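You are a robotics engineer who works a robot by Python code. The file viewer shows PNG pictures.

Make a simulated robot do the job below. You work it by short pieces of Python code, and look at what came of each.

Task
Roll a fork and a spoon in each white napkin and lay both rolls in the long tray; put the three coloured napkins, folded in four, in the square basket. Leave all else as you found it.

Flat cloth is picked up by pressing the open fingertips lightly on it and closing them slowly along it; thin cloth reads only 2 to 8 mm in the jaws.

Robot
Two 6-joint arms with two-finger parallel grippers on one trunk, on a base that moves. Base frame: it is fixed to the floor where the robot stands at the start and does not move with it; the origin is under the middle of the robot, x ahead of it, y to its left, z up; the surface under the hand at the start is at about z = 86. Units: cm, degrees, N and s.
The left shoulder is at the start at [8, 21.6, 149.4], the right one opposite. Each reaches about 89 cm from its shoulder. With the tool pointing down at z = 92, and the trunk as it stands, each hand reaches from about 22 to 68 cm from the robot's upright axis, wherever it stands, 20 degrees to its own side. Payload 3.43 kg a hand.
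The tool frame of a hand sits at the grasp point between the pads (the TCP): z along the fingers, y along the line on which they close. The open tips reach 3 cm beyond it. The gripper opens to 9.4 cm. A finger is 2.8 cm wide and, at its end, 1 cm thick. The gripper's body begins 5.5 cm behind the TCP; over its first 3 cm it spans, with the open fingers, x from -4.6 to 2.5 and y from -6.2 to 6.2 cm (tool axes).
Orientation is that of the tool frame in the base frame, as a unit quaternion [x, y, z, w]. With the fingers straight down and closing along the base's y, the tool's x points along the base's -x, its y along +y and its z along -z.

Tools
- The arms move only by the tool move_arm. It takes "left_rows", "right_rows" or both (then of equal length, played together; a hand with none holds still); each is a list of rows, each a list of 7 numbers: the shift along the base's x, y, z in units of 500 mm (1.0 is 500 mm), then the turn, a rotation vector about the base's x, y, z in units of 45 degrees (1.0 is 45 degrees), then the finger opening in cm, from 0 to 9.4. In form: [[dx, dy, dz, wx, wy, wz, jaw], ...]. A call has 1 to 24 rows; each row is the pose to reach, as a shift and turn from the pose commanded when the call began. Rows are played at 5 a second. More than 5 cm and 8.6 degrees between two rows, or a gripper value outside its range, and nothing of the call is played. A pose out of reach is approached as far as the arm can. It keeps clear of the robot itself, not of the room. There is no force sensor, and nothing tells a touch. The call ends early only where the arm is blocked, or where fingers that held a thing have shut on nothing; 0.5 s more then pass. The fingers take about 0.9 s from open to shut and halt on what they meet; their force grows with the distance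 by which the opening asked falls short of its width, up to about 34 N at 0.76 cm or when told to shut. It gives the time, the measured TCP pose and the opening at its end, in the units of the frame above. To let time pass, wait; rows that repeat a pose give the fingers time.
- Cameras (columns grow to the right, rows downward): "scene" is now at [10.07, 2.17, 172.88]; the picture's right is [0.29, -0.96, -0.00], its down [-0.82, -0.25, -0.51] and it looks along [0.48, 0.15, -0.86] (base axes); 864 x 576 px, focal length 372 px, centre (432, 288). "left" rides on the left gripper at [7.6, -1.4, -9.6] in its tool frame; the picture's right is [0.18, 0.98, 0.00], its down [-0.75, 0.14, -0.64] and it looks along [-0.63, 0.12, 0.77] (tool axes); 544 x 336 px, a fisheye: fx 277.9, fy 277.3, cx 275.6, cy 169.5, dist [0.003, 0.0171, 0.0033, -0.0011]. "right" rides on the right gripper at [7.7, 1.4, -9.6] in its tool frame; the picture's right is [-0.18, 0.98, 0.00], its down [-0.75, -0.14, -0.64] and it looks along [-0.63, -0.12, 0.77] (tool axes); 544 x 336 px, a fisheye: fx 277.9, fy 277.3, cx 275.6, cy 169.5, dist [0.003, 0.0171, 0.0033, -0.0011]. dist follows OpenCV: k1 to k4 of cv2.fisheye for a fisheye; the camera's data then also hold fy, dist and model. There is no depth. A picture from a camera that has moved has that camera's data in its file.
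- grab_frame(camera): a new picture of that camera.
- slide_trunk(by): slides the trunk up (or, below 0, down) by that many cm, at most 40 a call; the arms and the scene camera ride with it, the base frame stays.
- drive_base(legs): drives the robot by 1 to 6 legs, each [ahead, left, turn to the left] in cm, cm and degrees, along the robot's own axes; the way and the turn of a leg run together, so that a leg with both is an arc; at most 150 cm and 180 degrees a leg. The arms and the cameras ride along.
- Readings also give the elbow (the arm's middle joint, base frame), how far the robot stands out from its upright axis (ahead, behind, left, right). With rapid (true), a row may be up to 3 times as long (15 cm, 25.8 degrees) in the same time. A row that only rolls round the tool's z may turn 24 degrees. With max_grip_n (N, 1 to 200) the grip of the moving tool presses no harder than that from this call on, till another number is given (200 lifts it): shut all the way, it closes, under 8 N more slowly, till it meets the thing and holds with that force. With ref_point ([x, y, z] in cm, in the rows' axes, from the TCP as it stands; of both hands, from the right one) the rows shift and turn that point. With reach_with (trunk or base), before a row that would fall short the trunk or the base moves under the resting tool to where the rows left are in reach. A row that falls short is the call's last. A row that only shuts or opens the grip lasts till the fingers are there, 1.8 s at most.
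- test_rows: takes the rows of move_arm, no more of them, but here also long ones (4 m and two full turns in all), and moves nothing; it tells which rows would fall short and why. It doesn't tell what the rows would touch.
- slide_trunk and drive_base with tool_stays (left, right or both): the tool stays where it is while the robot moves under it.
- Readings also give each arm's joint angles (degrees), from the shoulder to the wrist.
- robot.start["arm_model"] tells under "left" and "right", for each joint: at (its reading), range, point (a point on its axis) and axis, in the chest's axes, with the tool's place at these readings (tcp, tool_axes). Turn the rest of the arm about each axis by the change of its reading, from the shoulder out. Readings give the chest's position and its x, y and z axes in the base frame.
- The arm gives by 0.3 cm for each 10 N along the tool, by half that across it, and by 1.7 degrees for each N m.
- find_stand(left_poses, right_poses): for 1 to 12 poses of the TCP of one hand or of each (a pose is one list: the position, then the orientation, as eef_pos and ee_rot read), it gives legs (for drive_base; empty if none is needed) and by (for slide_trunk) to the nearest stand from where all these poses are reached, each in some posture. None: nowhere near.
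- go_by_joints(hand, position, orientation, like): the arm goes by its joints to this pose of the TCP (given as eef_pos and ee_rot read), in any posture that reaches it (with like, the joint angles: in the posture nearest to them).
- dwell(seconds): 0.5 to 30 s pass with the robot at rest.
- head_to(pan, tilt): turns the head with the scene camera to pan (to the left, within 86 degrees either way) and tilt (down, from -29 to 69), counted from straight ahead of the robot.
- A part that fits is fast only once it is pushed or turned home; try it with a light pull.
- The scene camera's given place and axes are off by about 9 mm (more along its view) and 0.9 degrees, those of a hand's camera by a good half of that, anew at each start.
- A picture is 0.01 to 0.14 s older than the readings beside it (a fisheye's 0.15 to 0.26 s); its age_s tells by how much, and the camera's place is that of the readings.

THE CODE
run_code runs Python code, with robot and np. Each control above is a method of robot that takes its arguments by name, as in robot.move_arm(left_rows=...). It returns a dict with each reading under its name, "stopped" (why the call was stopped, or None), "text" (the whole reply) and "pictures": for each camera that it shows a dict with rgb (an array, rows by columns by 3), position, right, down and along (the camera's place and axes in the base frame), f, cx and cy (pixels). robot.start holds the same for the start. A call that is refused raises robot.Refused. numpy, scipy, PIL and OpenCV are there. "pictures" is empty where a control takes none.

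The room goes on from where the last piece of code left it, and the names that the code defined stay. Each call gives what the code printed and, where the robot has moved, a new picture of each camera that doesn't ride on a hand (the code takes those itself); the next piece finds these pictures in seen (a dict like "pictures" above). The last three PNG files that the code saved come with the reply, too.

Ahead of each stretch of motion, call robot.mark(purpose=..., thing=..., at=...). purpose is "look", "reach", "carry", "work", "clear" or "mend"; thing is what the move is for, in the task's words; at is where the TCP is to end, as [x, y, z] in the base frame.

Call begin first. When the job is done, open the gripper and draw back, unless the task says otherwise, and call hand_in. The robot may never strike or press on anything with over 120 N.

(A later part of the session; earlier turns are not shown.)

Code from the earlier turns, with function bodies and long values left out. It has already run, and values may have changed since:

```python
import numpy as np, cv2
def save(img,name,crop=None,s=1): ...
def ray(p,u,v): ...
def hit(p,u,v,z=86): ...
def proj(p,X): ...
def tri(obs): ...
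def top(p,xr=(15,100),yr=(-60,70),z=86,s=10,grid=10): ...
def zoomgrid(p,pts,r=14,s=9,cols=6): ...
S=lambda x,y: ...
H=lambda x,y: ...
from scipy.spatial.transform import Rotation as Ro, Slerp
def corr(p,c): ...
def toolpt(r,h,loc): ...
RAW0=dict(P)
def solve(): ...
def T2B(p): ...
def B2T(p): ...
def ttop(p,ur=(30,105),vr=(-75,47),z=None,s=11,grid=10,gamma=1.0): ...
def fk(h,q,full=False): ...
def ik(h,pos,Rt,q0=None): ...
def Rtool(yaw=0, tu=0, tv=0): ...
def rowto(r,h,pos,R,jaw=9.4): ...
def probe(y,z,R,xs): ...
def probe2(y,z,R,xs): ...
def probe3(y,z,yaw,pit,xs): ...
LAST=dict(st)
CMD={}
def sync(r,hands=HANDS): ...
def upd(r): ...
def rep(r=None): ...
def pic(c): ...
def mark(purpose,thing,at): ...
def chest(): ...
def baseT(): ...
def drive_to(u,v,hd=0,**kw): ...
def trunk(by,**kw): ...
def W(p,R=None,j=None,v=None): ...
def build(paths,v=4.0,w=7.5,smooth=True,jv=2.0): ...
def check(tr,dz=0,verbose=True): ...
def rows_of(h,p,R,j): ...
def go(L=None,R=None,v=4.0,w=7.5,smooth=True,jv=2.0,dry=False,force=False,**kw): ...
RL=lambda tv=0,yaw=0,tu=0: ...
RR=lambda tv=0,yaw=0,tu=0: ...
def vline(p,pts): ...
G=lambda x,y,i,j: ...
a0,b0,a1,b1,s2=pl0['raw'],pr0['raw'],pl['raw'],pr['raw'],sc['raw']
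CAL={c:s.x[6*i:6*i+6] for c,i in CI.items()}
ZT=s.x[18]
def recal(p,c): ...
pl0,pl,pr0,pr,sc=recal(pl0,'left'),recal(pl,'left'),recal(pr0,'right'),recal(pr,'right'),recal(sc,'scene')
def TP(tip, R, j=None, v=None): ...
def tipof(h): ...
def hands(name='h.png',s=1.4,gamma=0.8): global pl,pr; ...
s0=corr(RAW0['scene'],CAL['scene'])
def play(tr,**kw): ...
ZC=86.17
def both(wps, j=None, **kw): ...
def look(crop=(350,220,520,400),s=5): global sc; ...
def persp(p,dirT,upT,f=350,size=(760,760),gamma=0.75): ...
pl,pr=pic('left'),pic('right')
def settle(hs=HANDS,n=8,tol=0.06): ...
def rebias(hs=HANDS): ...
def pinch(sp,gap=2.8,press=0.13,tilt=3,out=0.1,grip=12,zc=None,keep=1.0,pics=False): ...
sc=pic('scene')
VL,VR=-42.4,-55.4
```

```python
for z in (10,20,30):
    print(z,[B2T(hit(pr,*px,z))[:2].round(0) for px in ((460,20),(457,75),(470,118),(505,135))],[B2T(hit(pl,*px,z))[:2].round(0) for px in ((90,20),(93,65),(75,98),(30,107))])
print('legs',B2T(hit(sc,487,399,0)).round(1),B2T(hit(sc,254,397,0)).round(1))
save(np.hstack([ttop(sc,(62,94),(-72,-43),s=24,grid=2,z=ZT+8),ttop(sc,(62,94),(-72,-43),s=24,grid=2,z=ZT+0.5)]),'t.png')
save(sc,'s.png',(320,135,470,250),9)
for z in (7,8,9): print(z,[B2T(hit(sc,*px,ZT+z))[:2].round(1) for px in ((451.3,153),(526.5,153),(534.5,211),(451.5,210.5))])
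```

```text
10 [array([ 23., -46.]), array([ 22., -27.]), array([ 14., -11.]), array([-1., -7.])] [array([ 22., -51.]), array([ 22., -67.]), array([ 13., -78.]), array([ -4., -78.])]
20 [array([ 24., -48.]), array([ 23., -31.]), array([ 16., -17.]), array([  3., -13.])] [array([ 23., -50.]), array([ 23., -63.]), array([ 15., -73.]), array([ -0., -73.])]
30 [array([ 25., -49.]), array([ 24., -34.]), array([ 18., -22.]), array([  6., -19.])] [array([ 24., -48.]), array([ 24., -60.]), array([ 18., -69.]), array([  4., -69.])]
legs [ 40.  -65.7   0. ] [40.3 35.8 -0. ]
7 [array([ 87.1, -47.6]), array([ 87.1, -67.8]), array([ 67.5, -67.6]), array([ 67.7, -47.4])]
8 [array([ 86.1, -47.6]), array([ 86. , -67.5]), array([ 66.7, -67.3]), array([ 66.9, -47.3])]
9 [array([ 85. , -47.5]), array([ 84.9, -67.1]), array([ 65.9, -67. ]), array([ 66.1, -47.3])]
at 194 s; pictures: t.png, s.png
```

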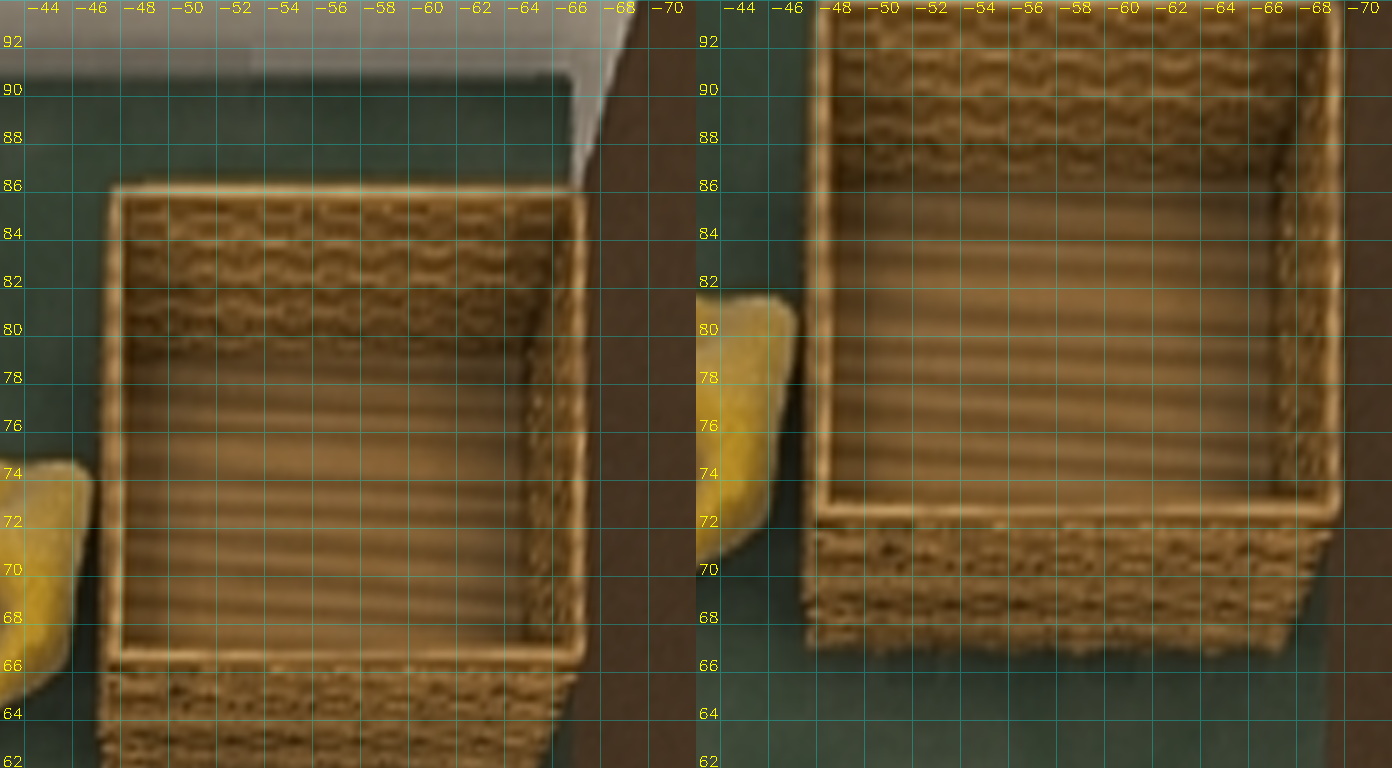

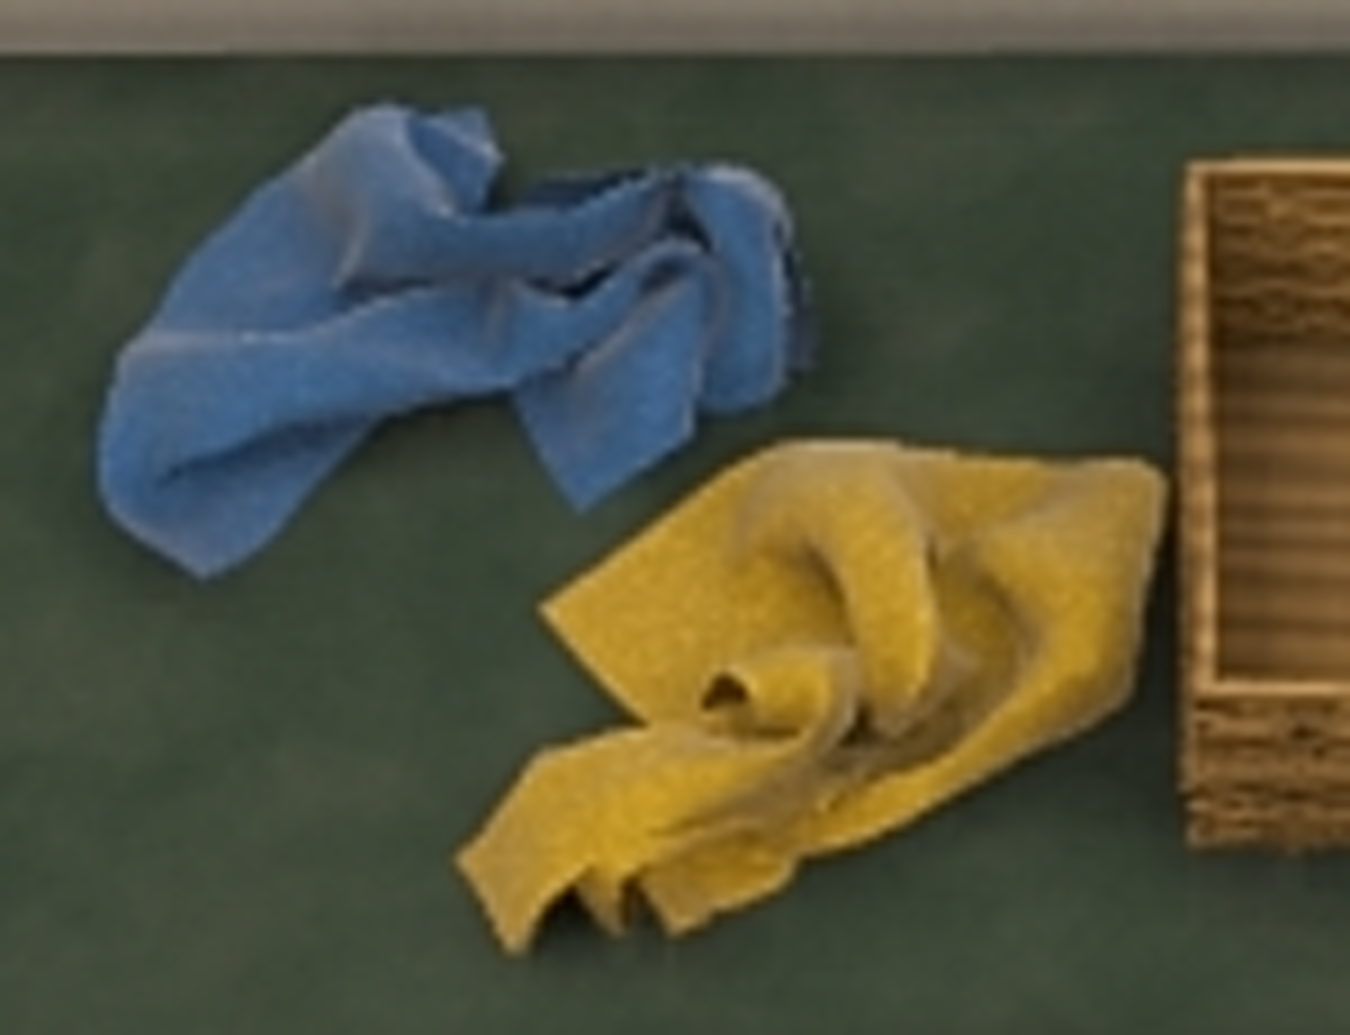

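```python
def uv(ang): return np.array([np.cos(np.radians(ang)),np.sin(np.radians(ang))])
def lean(R,d,ang):
    d=np.array(d,float)[:2];d=d/np.linalg.norm(d)
    return Ro.from_rotvec(np.radians(ang)*np.array([-d[1],d[0],0]))*R
def RH(h,phi=0): return Rtool((-90 if h=='left' else 90)+phi)
def emulate(L,R,base,chz,v=14,w=25):
    # test poses as if the robot stood at base=(u,v) with its chest at chz
    u0,v0,h0=baseT();sh=np.array([u0-base[0],v0-base[1],LAST['chest position'][2]-chz])
    f=lambda Ws:[(w_[0]+sh,w_[1],w_[2],None) for w_ in Ws] if Ws else None
    return go(f(L),f(R),v=v,w=w,smooth=False,jv=10,dry=True)
phi=-45;a=uv(90+phi);d=uv(phi);c=np.array([61,-10.])
def pair(s,z,ll,lr=None,half=12.5,j=None,v=None,tilt=0):
    lr=ll if lr is None else lr
    return (TP([*(c+half*a+s*d),ZT+z],lean(lean(RH('left',phi),-d,tilt),[-1,0],ll),j,v),TP([*(c-half*a+s*d),ZT+z],lean(lean(RH('right',phi),-d,tilt),[-1,-0.9],lr),j,v))
for base in ((16,-14),(13,-12)):
    print(base)
    seq=[pair(0,20,20),pair(-8,31,28),pair(-8,28,25),pair(7,15,8),pair(0,11,5),pair(-7,0.7,0),pair(-9,6,0)]
    a2=uv(180+phi)
    seq+=[(TP([*(c+6.3*a2),ZT+z],RH('left',phi+90)),TP([*(c-6.3*a2),ZT+z],RH('right',phi+90))) for z in (5,0.3)]
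    seq+=[(TP([*(c+6.3*uv(90)),ZT+20],RL(-15)),TP([*(c-6.3*uv(90)),ZT+20],RR(-15)))]
    emulate([s_[0] for s_ in seq],[s_[1] for s_ in seq],base,150.5,v=30,w=45)
```

```text
(16, -14)
left rows 13 ik err 0.0 at 2 qmin [ -25.   -2.    0.   78.   -9. -114. -132.] qmax [ -3.  24.   0. 137.   0. -87. -23.] elbow z 105.1
right rows 13 ik err 2.08 at 2 qmin [ -47.  -12.    0.   63.   -8. -115. -108.] qmax [-18.  20.   0. 147.   5. -82.   2.] elbow z 105.0
right hand would fall short: row 3 (row 3: joint 3 at its end (1 is at the shoulder); short by 4.0 cm and 2.0 degrees; no clear posture reaches the last pose from here; it does with the base 7.1 cm ahead and 7.1 to the left; it does with the tool turned by [7.0, 13.0, 3.0] degrees about the base axes; with reach_with the robot looks for a place from which the rows are in reach)
(13, -12)
left rows 13 ik err 0.0 at 5 qmin [ -26.    3.    0.   70.  -10. -113. -129.] qmax [ -6.  29.   0. 131.   0. -85. -22.] elbow z 105.4
right rows 13 ik err 1.38 at 2 qmin [ -41.  -11.    0.   57.   -7. -115. -112.] qmax [-13.  23.   0. 147.   7. -80.  -5.] elbow z 105.0
right hand would fall short: row 3 (row 3: joint 3, 5 at its end (1 is at the shoulder); short by 2.3 cm and 1.0 degrees; another posture of the arm reaches the last pose; with reach_with the robot looks for a place from which the rows are in reach)
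at 194 s; pictures: scene
```

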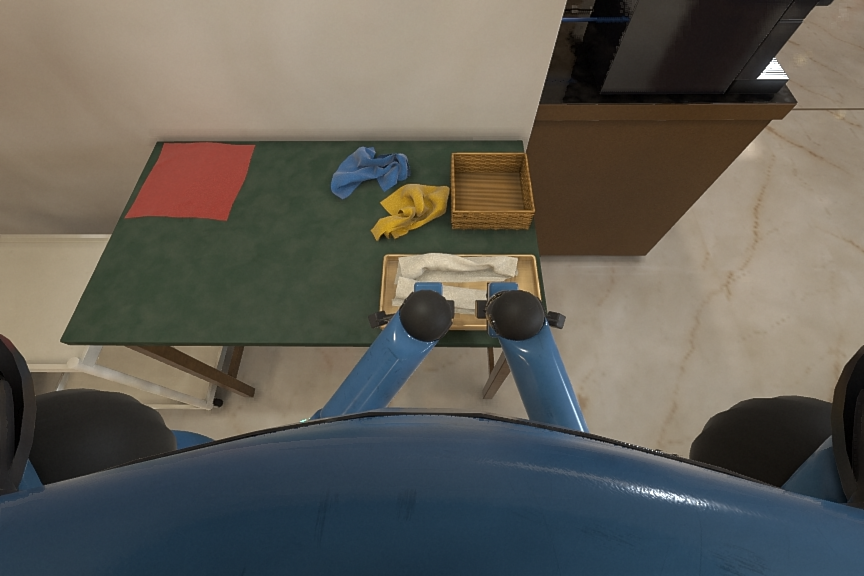

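```python
mark('reach','yellow napkin',[66,-27.5,ZT+9])
drive_to(14,-14,0);rep()
go([TP([62,-9,ZT+14],lean(RH('left',-20),[-1,0],18),2.8),TP([73,-12,ZT+16],lean(RH('left',-45),[-1,0],10),2.8)],[TP([60,-27,ZT+13],lean(Rtool(40),[-1,0],18),3),TP([66.5,-28,ZT+15],lean(Rtool(-25),[-1,0],10),3)],w=8.3)
trunk(-8);rep();look((380,130,620,400),4)
save(np.hstack([ttop(p,(58,86),(-46,-20),s=28,grid=2,z=ZT+0.3) for p in (pr,pl)]),'t.png')
```

```text
left pos [ 53.35 -12.12  98.05] err [0. 0. 0.] rot err [0. 0. 0.] jaw 3.84 q [-42.7, -5.9, 0.0, 123.1, -18.6, -95.4, -52.6] elbow z 105.0
right pos [ 53.43 -25.13  98.07] err [0. 0. 0.] rot err [0. 0. 0.] jaw 2.91 q [-23.9, -15.2, 0.0, 131.5, -10.9, -90.5, -69.0] elbow z 105.5
t 197.2 base [ 14.1 -13.5] 0.2 chest [ 13.7 -13.4 141.4] stopped None
right rows 15 ik err 0.81 at 14 qmin [ -22.  -13.    0.  111.  -10. -115.  -63.] qmax [-10.  15.   0. 131.  -2. -94.  34.] elbow z 105.0
Traceback (most recent call last):
  File "code60", line 4, in <module>
    go([TP([62,-9,ZT+14],lean(RH('left',-20),[-1,0],18),2.8),TP([73,-12,ZT+16],lean(RH('left',-45),[-1,0],10),2.8)],[TP([60,-27,ZT+13],lean(Rtool(40),[-1,0],18),3),TP([66.5,-28,ZT+15],lean(Rtool(-25),[-1,0],10),3)],w=8.3)
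    ~~^^^^^^^^^^^^^^^^^^^^^^^^^^^^^^^^^^^^^^^^^^^^^^^^^^^^^^^^^^^^^^^^^^^^^^^^^^^^^^^^^^^^^^^^^^^^^^^^^^^^^^^^^^^^^^^^^^^^^^^^^^^^^^^^^^^^^^^^^^^^^^^^^^^^^^^^^^^^^^^^^^^^^^^^^^^^^^^^^^^^^^^^^^^^^^^^^^^^^^^^^^^^^^^^^^^^^^^
  File "code11", line 56, in go
    if not ok and not force: raise RuntimeError('check failed')
                             ^^^^^^^^^^^^^^^^^^^^^^^^^^^^^^^^^^
RuntimeError: check failed
at 197 s; pictures: scene
```

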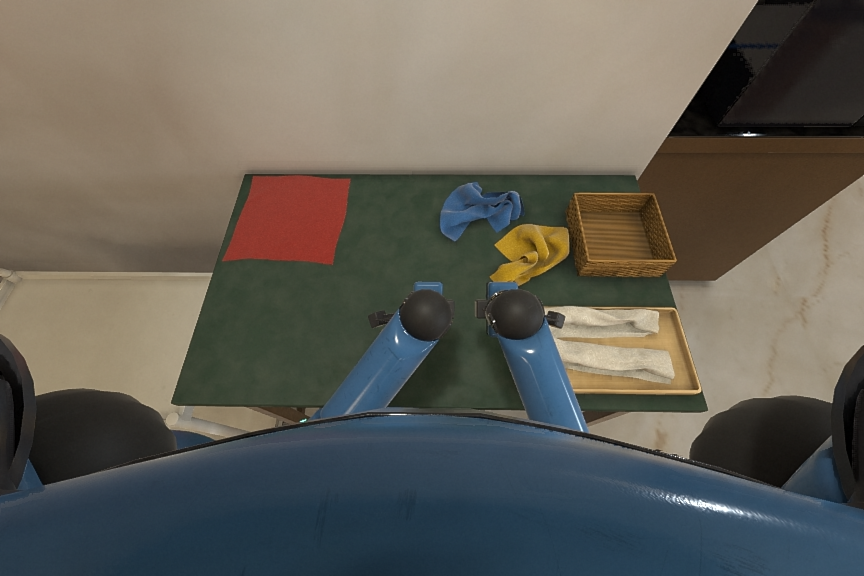

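```python
drive_to(16,-26,0);rep()
go([TP([66,-17,ZT+9],lean(RH('left',-20),[-1,0],15),2.8),TP([73,-12,ZT+7],lean(RH('left',-45),[-1,0],4),2.8)],[TP([61,-32,ZT+9],lean(Rtool(40),[-1,0],15),3),TP([66.5,-28,ZT+6],lean(Rtool(-25),[-1,0],3),3)],w=8.3)
rep();look((380,130,620,400),4)
save(np.hstack([ttop(p,(58,86),(-46,-20),s=28,grid=2,z=ZT+0.3) for p in (pr,pl)]),'t.png')
```

```text
left pos [ 55.54 -25.    98.07] err [0. 0. 0.] rot err [0. 0. 0.] jaw 3.84 q [-42.7, -5.9, 0.0, 123.1, -18.6, -95.4, -52.6] elbow z 105.0
right pos [ 55.61 -38.    98.06] err [0. 0. 0.] rot err [0. 0. 0.] jaw 2.91 q [-23.9, -15.2, 0.0, 131.5, -10.9, -90.5, -69.0] elbow z 105.5
t 199.2 base [ 16.  -26.3] -0.1 chest [ 15.9 -26.3 141.4] stopped None
left pos [ 72.73 -11.88  95.96] err [-0.06  0.12  0.06] rot err [0.  0.2 0.3] jaw 2.94 q [-8.8, 21.9, 0.0, 87.9, -0.6, -106.0, -126.2] elbow z 109.2
right pos [ 66.34 -27.86  94.88] err [ 0.    0.14 -0.02] rot err [0.1 0.  0.1] jaw 2.91 q [-25.6, 18.0, 0.0, 91.8, -1.3, -107.0, 50.2] elbow z 108.1
t 202.7 base [ 16.  -26.3] 0.0 chest [ 15.9 -26.2 141.4] stopped None
at 203 s; pictures: scene, h.png, s.png, t.png
```

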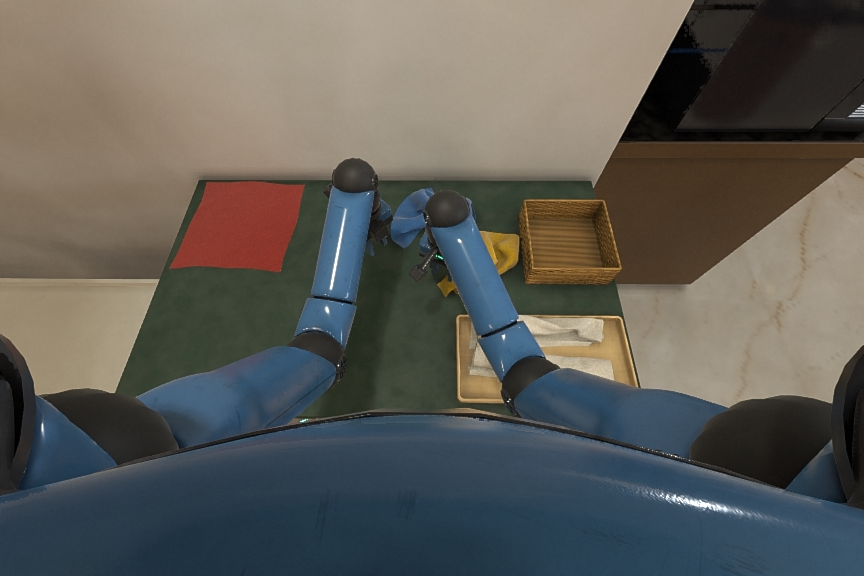

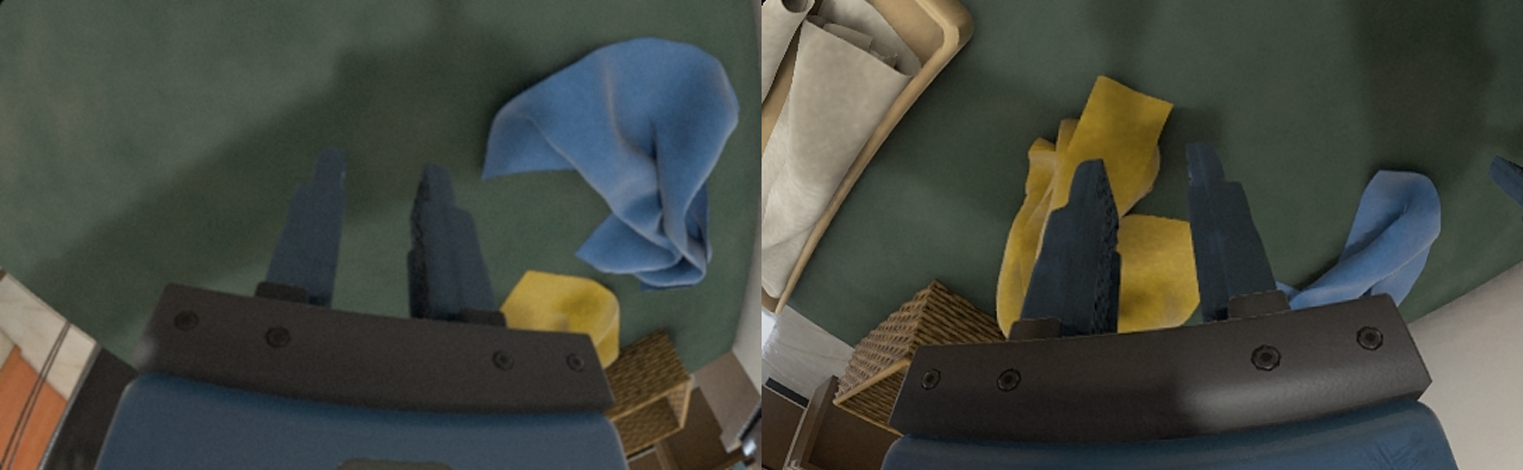

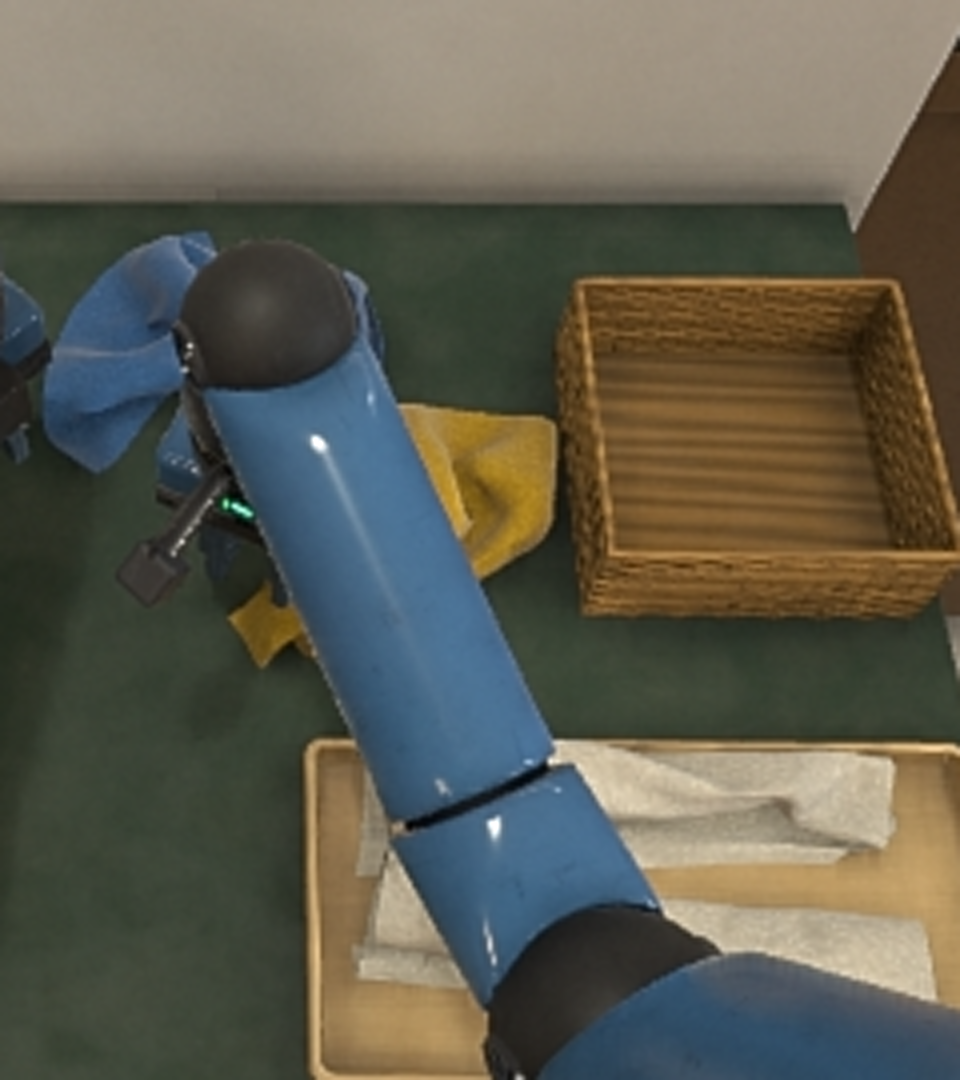

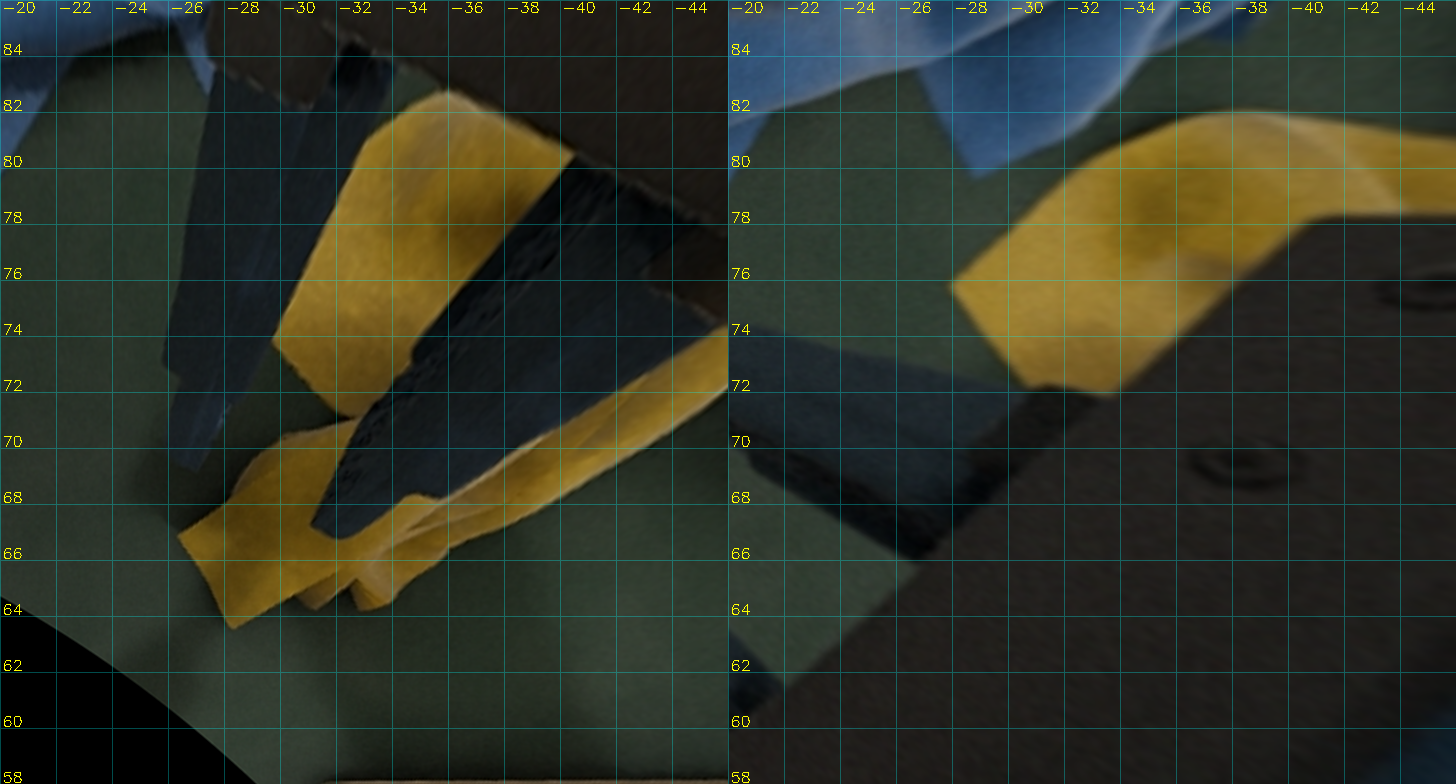

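```python
def view(p,ptT,span=14,size=500,gamma=0.7):
    X=T2B(ptT);dv_=X-p['position'];dist=np.linalg.norm(dv_)
    return persp(p,B2T(dv_),[0,0,1] if abs(dv_[2])/dist<0.93 else [1,0,0],f=size*dist/span,size=(size,size),gamma=gamma)
pt=[67,-30,ZT+1]
r0=corr(RAW0['right'],CAL['right']);s2c=corr(s2,CAL['scene'])
save(np.vstack([np.hstack([view(p,pt) for p in (pr,pl0,pr0)]),np.hstack([view(p,pt) for p in (r0,s2c,s0)])]),'t.png')
```

```text
at 203 s; pictures: t.png
```

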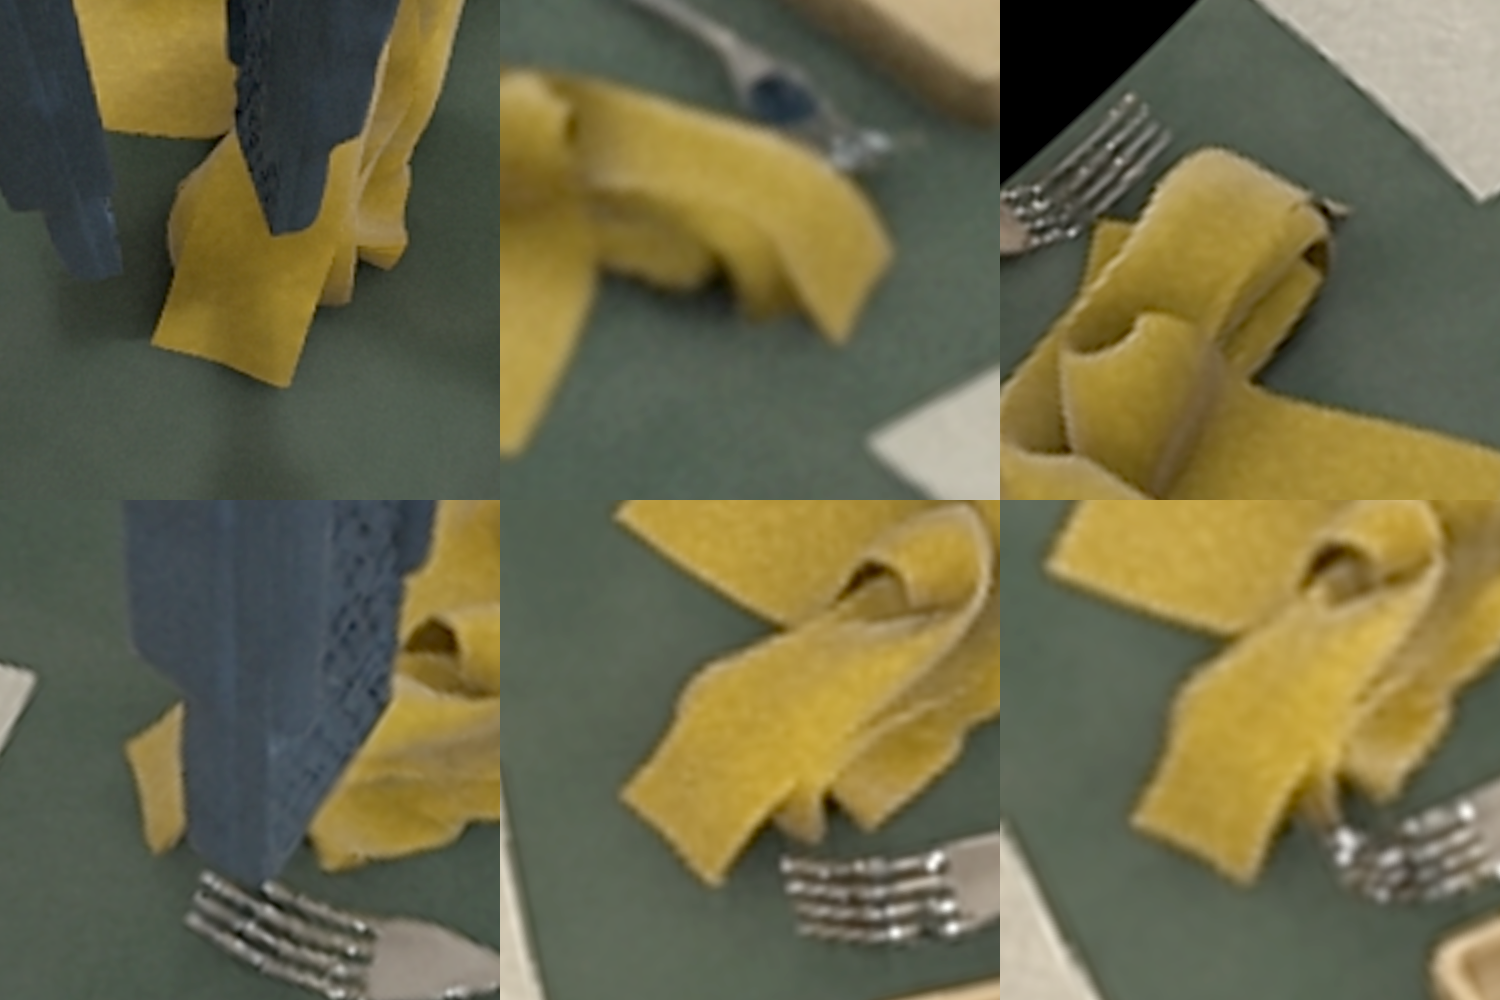

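```python
def touch(sp,gap=2.8,press=0.15,tilt=0,out=-0.2,grip=12,zc=None,vz=2.5):
    A={}
    for h,(e,n,yaw) in sp.items():
        e=np.array(e,float);n=np.array(n,float);n/=np.linalg.norm(n);z=(ZC if zc is None else zc)
        R=Ro.from_rotvec(np.radians(tilt)*np.array([n[1],-n[0],0]))*Rtool(yaw)
        c_=e+n*(gap/2-out);dz=np.sin(np.radians(tilt))*gap/2
        A[h]=[TP([*c_,z+2.0],R,gap,vz),TP([*c_,z-press-dz],R,gap,0.8)]
    go(A.get('left'),A.get('right'),max_grip_n=grip)
    for k in range(4):
        if max(abs(LAST[h+'_opening']-gap) for h in sp)<0.35: break
        print('jaw late',[LAST[h+'_opening'] for h in sp]);upd(robot.dwell(seconds=0.5))
    print('touch',[(B2T(LAST[h+'_eef_pos'])-CMD[h][0]).round(2) for h in sp])
def sweep(sh,dz=0):
    # shut the jaws while each TCP shifts by sh[hand] (uv)
    gap=max(CMD[h][2] for h in sh);n=int(np.ceil(gap/0.25))+1;tr={}
    for h in sh:
        a_=np.linspace(0,1,n+1)[1:,None];tr[h]=(CMD[h][0]+a_*np.r_[sh[h],dz],Ro.concatenate([CMD[h][1]]*n),np.zeros(n))
    play(tr)
    if max(LAST[h+'_opening'] for h in sh)>0.3: settle(list(sh))
    rep()
rebias()
mark('reach','yellow napkin',[66.6,-27.7,ZC+3])
touch({'right':((66.9,-26.35),uv(258),-12)},gap=2.8,out=0.0,tilt=2,press=0.1);hands()
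```

```text
touch [array([0.04, 0.02, 0.28])]
at 205 s; pictures: scene, h.png
```

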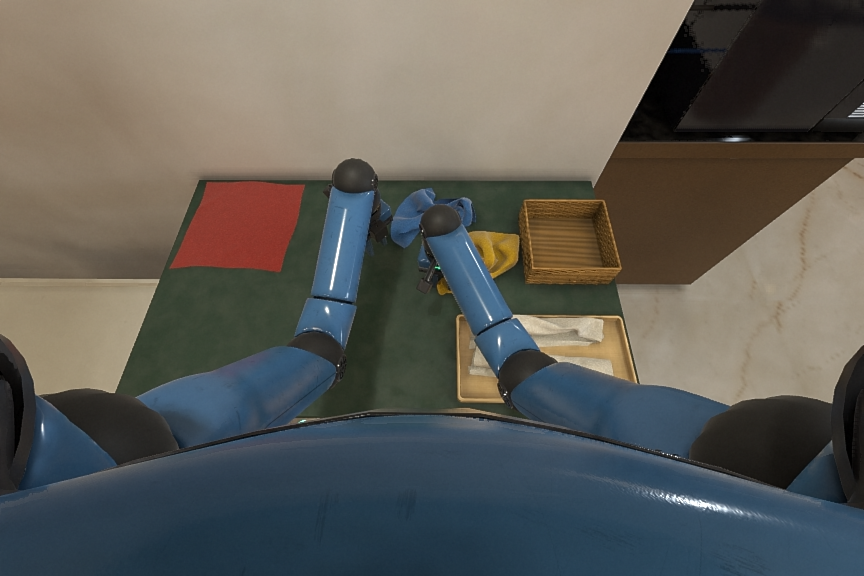

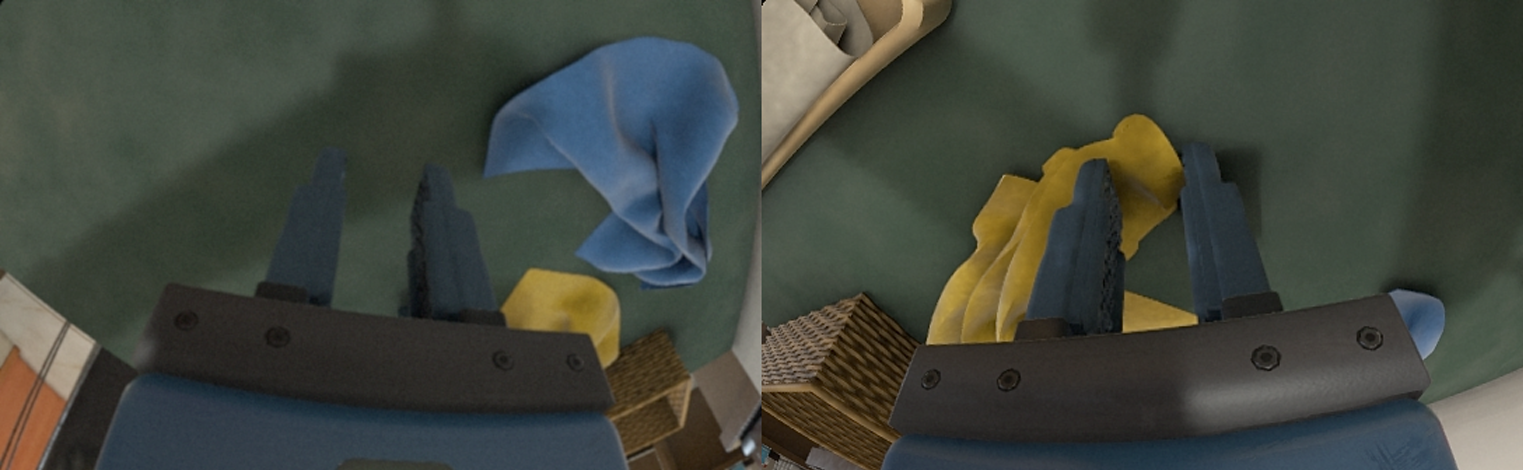

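```python
mark('work','yellow napkin',[66.3,-29,ZC+3])
sweep({'right':uv(258)*1.0},dz=0.1);hands('h0.png')
if LAST['right_opening']>0.1:
    go(None,[TP([65.5,-29,ZT+4],Rtool(-8),None,1.8),TP([60,-33,ZT+9],lean(Rtool(15),[-1,0],8),None,2.5),TP([57,-36,ZT+11],lean(Rtool(30),[-1,0],12),None,2.5)],w=12);rep();look((380,170,620,400),4)
```

```text
[1.11] 
left pos [ 72.72 -11.85  95.94] err [-0.01  0.03  0.04] rot err [-0.   0.1  0.3] jaw 2.94 q [-8.7, 21.8, 0.0, 87.9, -0.6, -106.0, -126.2] elbow z 109.2
right pos [ 66.47 -28.54  89.34] err [0.05 0.06 0.22] rot err [0.1 0.  0.2] jaw 1.11 q [-24.8, 18.8, 0.0, 80.5, -1.4, -100.6, 36.4] elbow z 108.3
t 209.5 base [ 16.  -26.3] 0.0 chest [ 15.8 -26.1 141.4] stopped None
left pos [ 72.79 -11.83  95.89] err [ 0.06  0.04 -0.01] rot err [-0.1  0.3  0.3] jaw 2.94 q [-8.7, 21.8, 0.0, 87.9, -0.6, -106.0, -126.2] elbow z 109.2
right pos [ 56.42 -36.03  99.88] err [ 0.04 -0.03  0.04] rot err [ 0.   0.1 -0.1] jaw 0.99 q [-22.4, -2.3, 0.0, 126.8, -4.9, -113.3, -9.9] elbow z 105.1
t 211.8 base [ 16.  -26.3] 0.0 chest [ 16.  -26.1 141.4] stopped None
at 212 s; pictures: scene, h0.png, h.png, s.png
```

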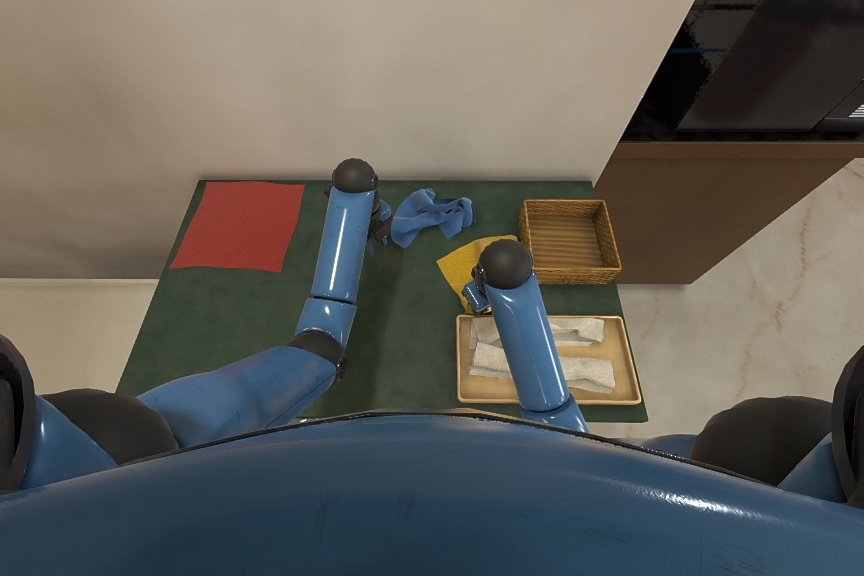

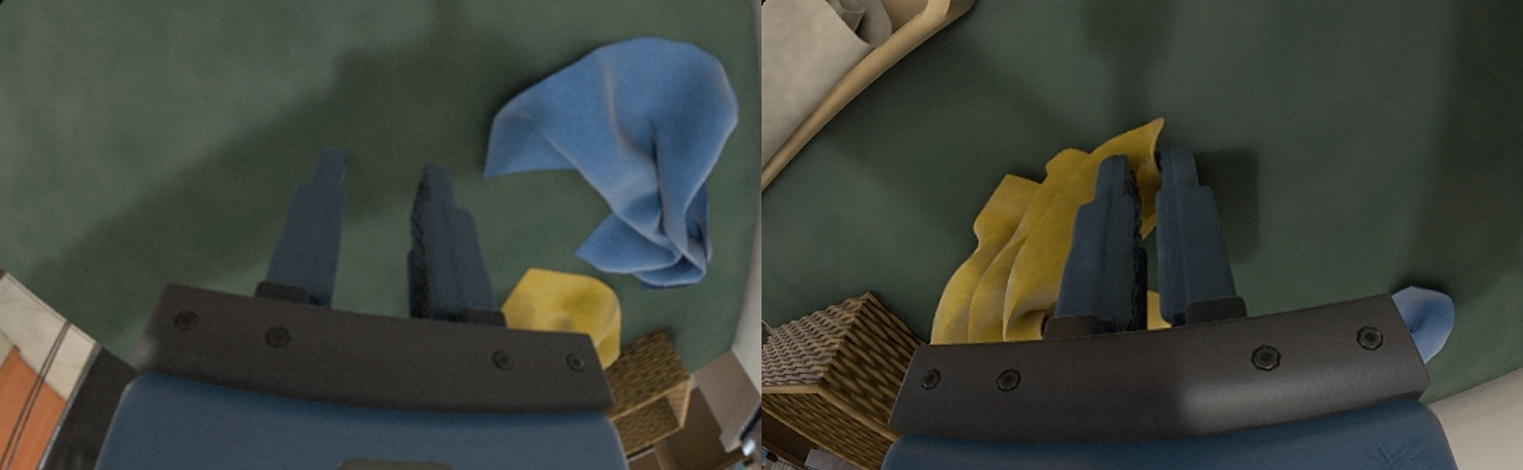

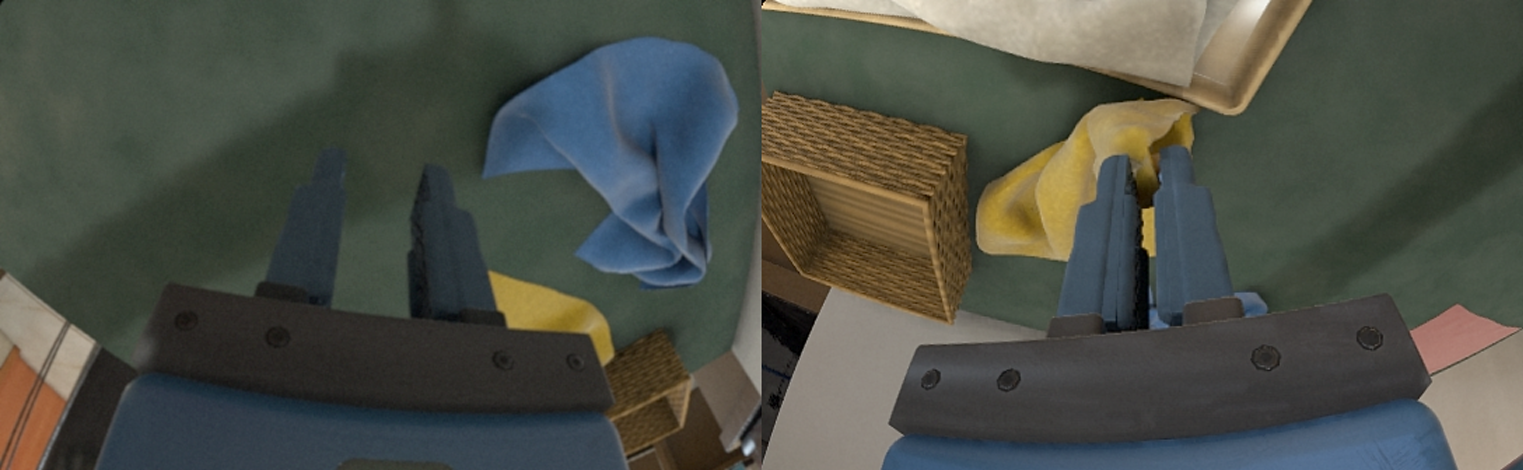

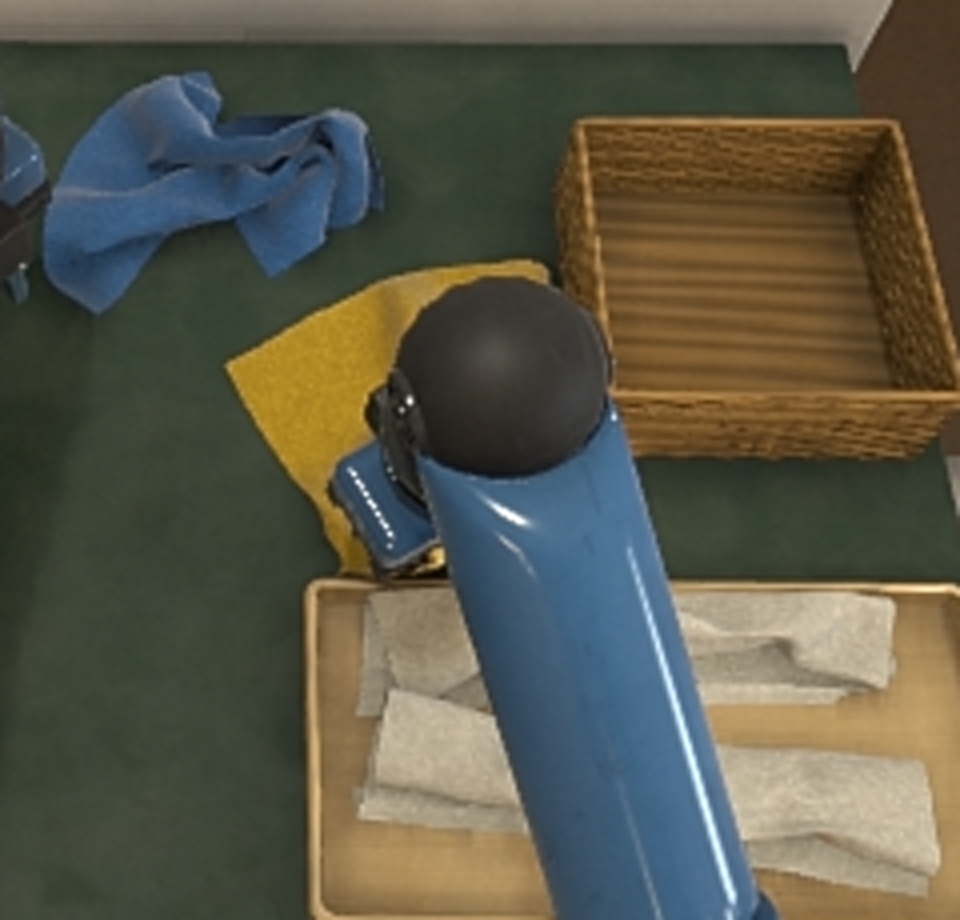

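```python
A_=B2T(hit(sc,380+224/4,170+365/4,ZT+0.2));e1=B2T(hit(sc,380+300/4,170+490/4,ZT+0.2));e2=B2T(hit(sc,380+330/4,170+305/4,ZT+0.2))
ang=lambda v_:np.degrees(np.arctan2(v_[1],v_[0]))%360
print(A_.round(1),ang(e1-A_),ang(e2-A_))
mark('reach','yellow napkin',[72,-29,ZT+7])
go([TP([72,-27.5,ZT+4],Rtool(-140),2.8)]);rep();hands()
save(ttop(pl,(62,82),(-42,-20),s=40,grid=1,z=ZT+0.2),'t.png')
```

```text
[ 73.3 -26.1  86.1] 207.9092302689983 303.7777610368755
left pos [ 71.98 -27.5   92.9 ] err [-0.02 -0.   -0.  ] rot err [ 0.2 -0.1  0.3] jaw 2.94 q [-25.6, 30.2, 0.0, 69.1, -0.2, -99.4, -114.2] elbow z 111.9
right pos [ 56.34 -35.99  99.89] err [-0.03  0.01  0.05] rot err [ 0.  -0.  -0.1] jaw 0.99 q [-22.5, -2.3, 0.0, 126.7, -4.9, -113.3, -9.8] elbow z 105.1
t 213.2 base [ 16.  -26.3] 0.0 chest [ 15.9 -26.1 141.4] stopped None
at 213 s; pictures: scene, h.png, t.png
```

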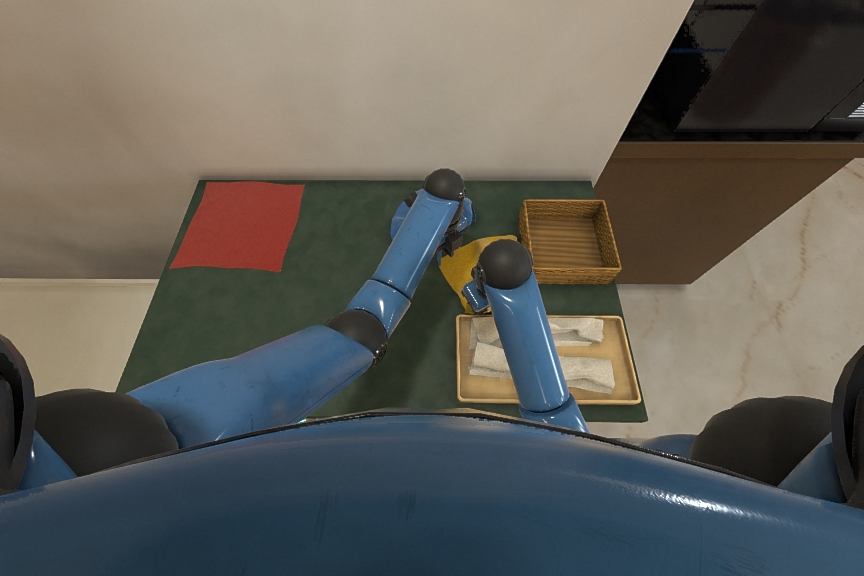

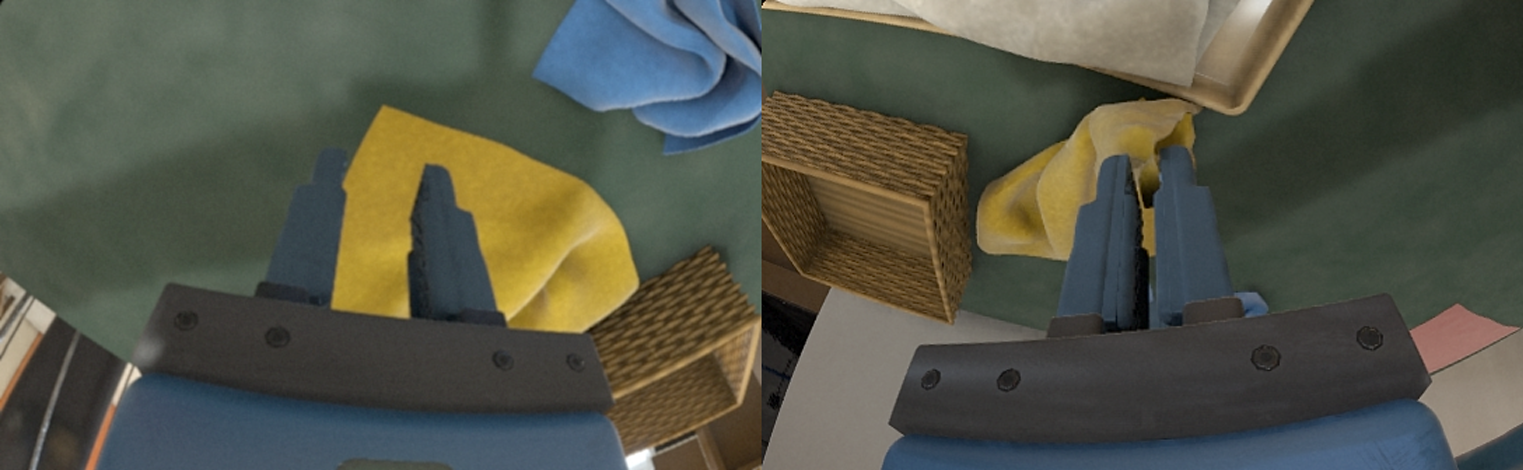

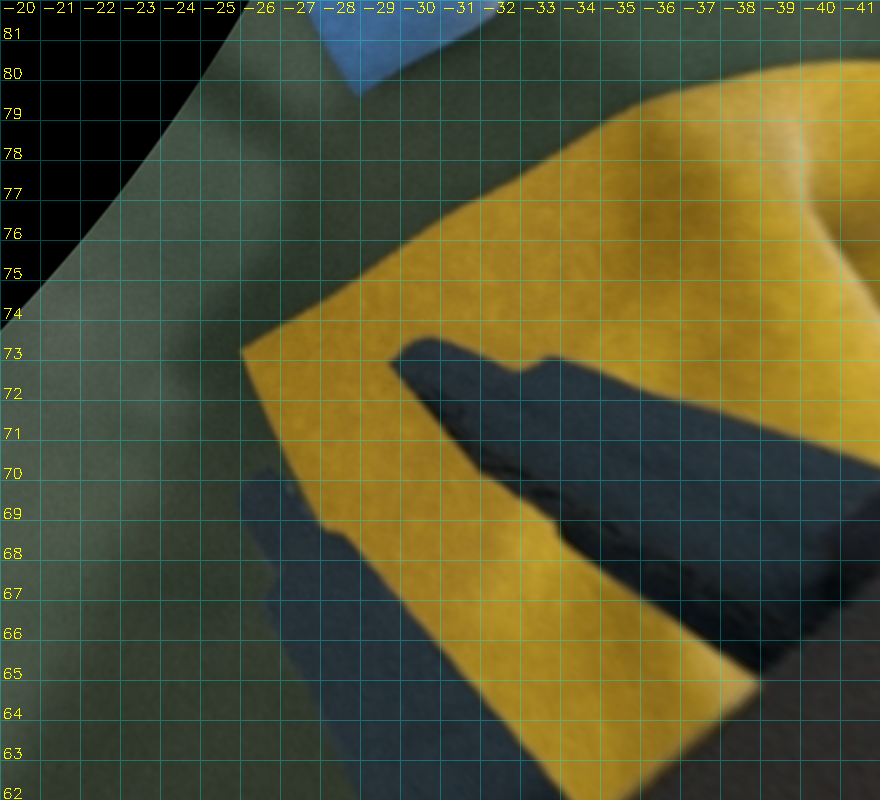

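```python
touch({'left':((71.4,-26.88),uv(297),-153)},gap=2.8,out=-0.2);
mark('work','yellow napkin',[72.5,-29,ZC+3])
sweep({'left':uv(297)*1.3});hands()
```

```text
touch [array([0.02, 0.01, 0.1 ])]
left pos [ 72.76 -29.43  89.12] err [0.04 0.04 0.1 ] rot err [0.1 0.  0.1] jaw 0.18 q [-27.0, 33.5, 0.0, 56.6, -0.1, -90.1, -125.9] elbow z 113.3
right pos [ 56.31 -36.01  99.91] err [-0.07 -0.01  0.07] rot err [ 0.  -0.  -0.1] jaw 0.99 q [-22.5, -2.3, 0.0, 126.7, -4.9, -113.3, -9.8] elbow z 105.1
t 220.5 base [ 16.  -26.3] 0.0 chest [ 15.8 -26.2 141.4] stopped None
at 221 s; pictures: scene, h.png
```

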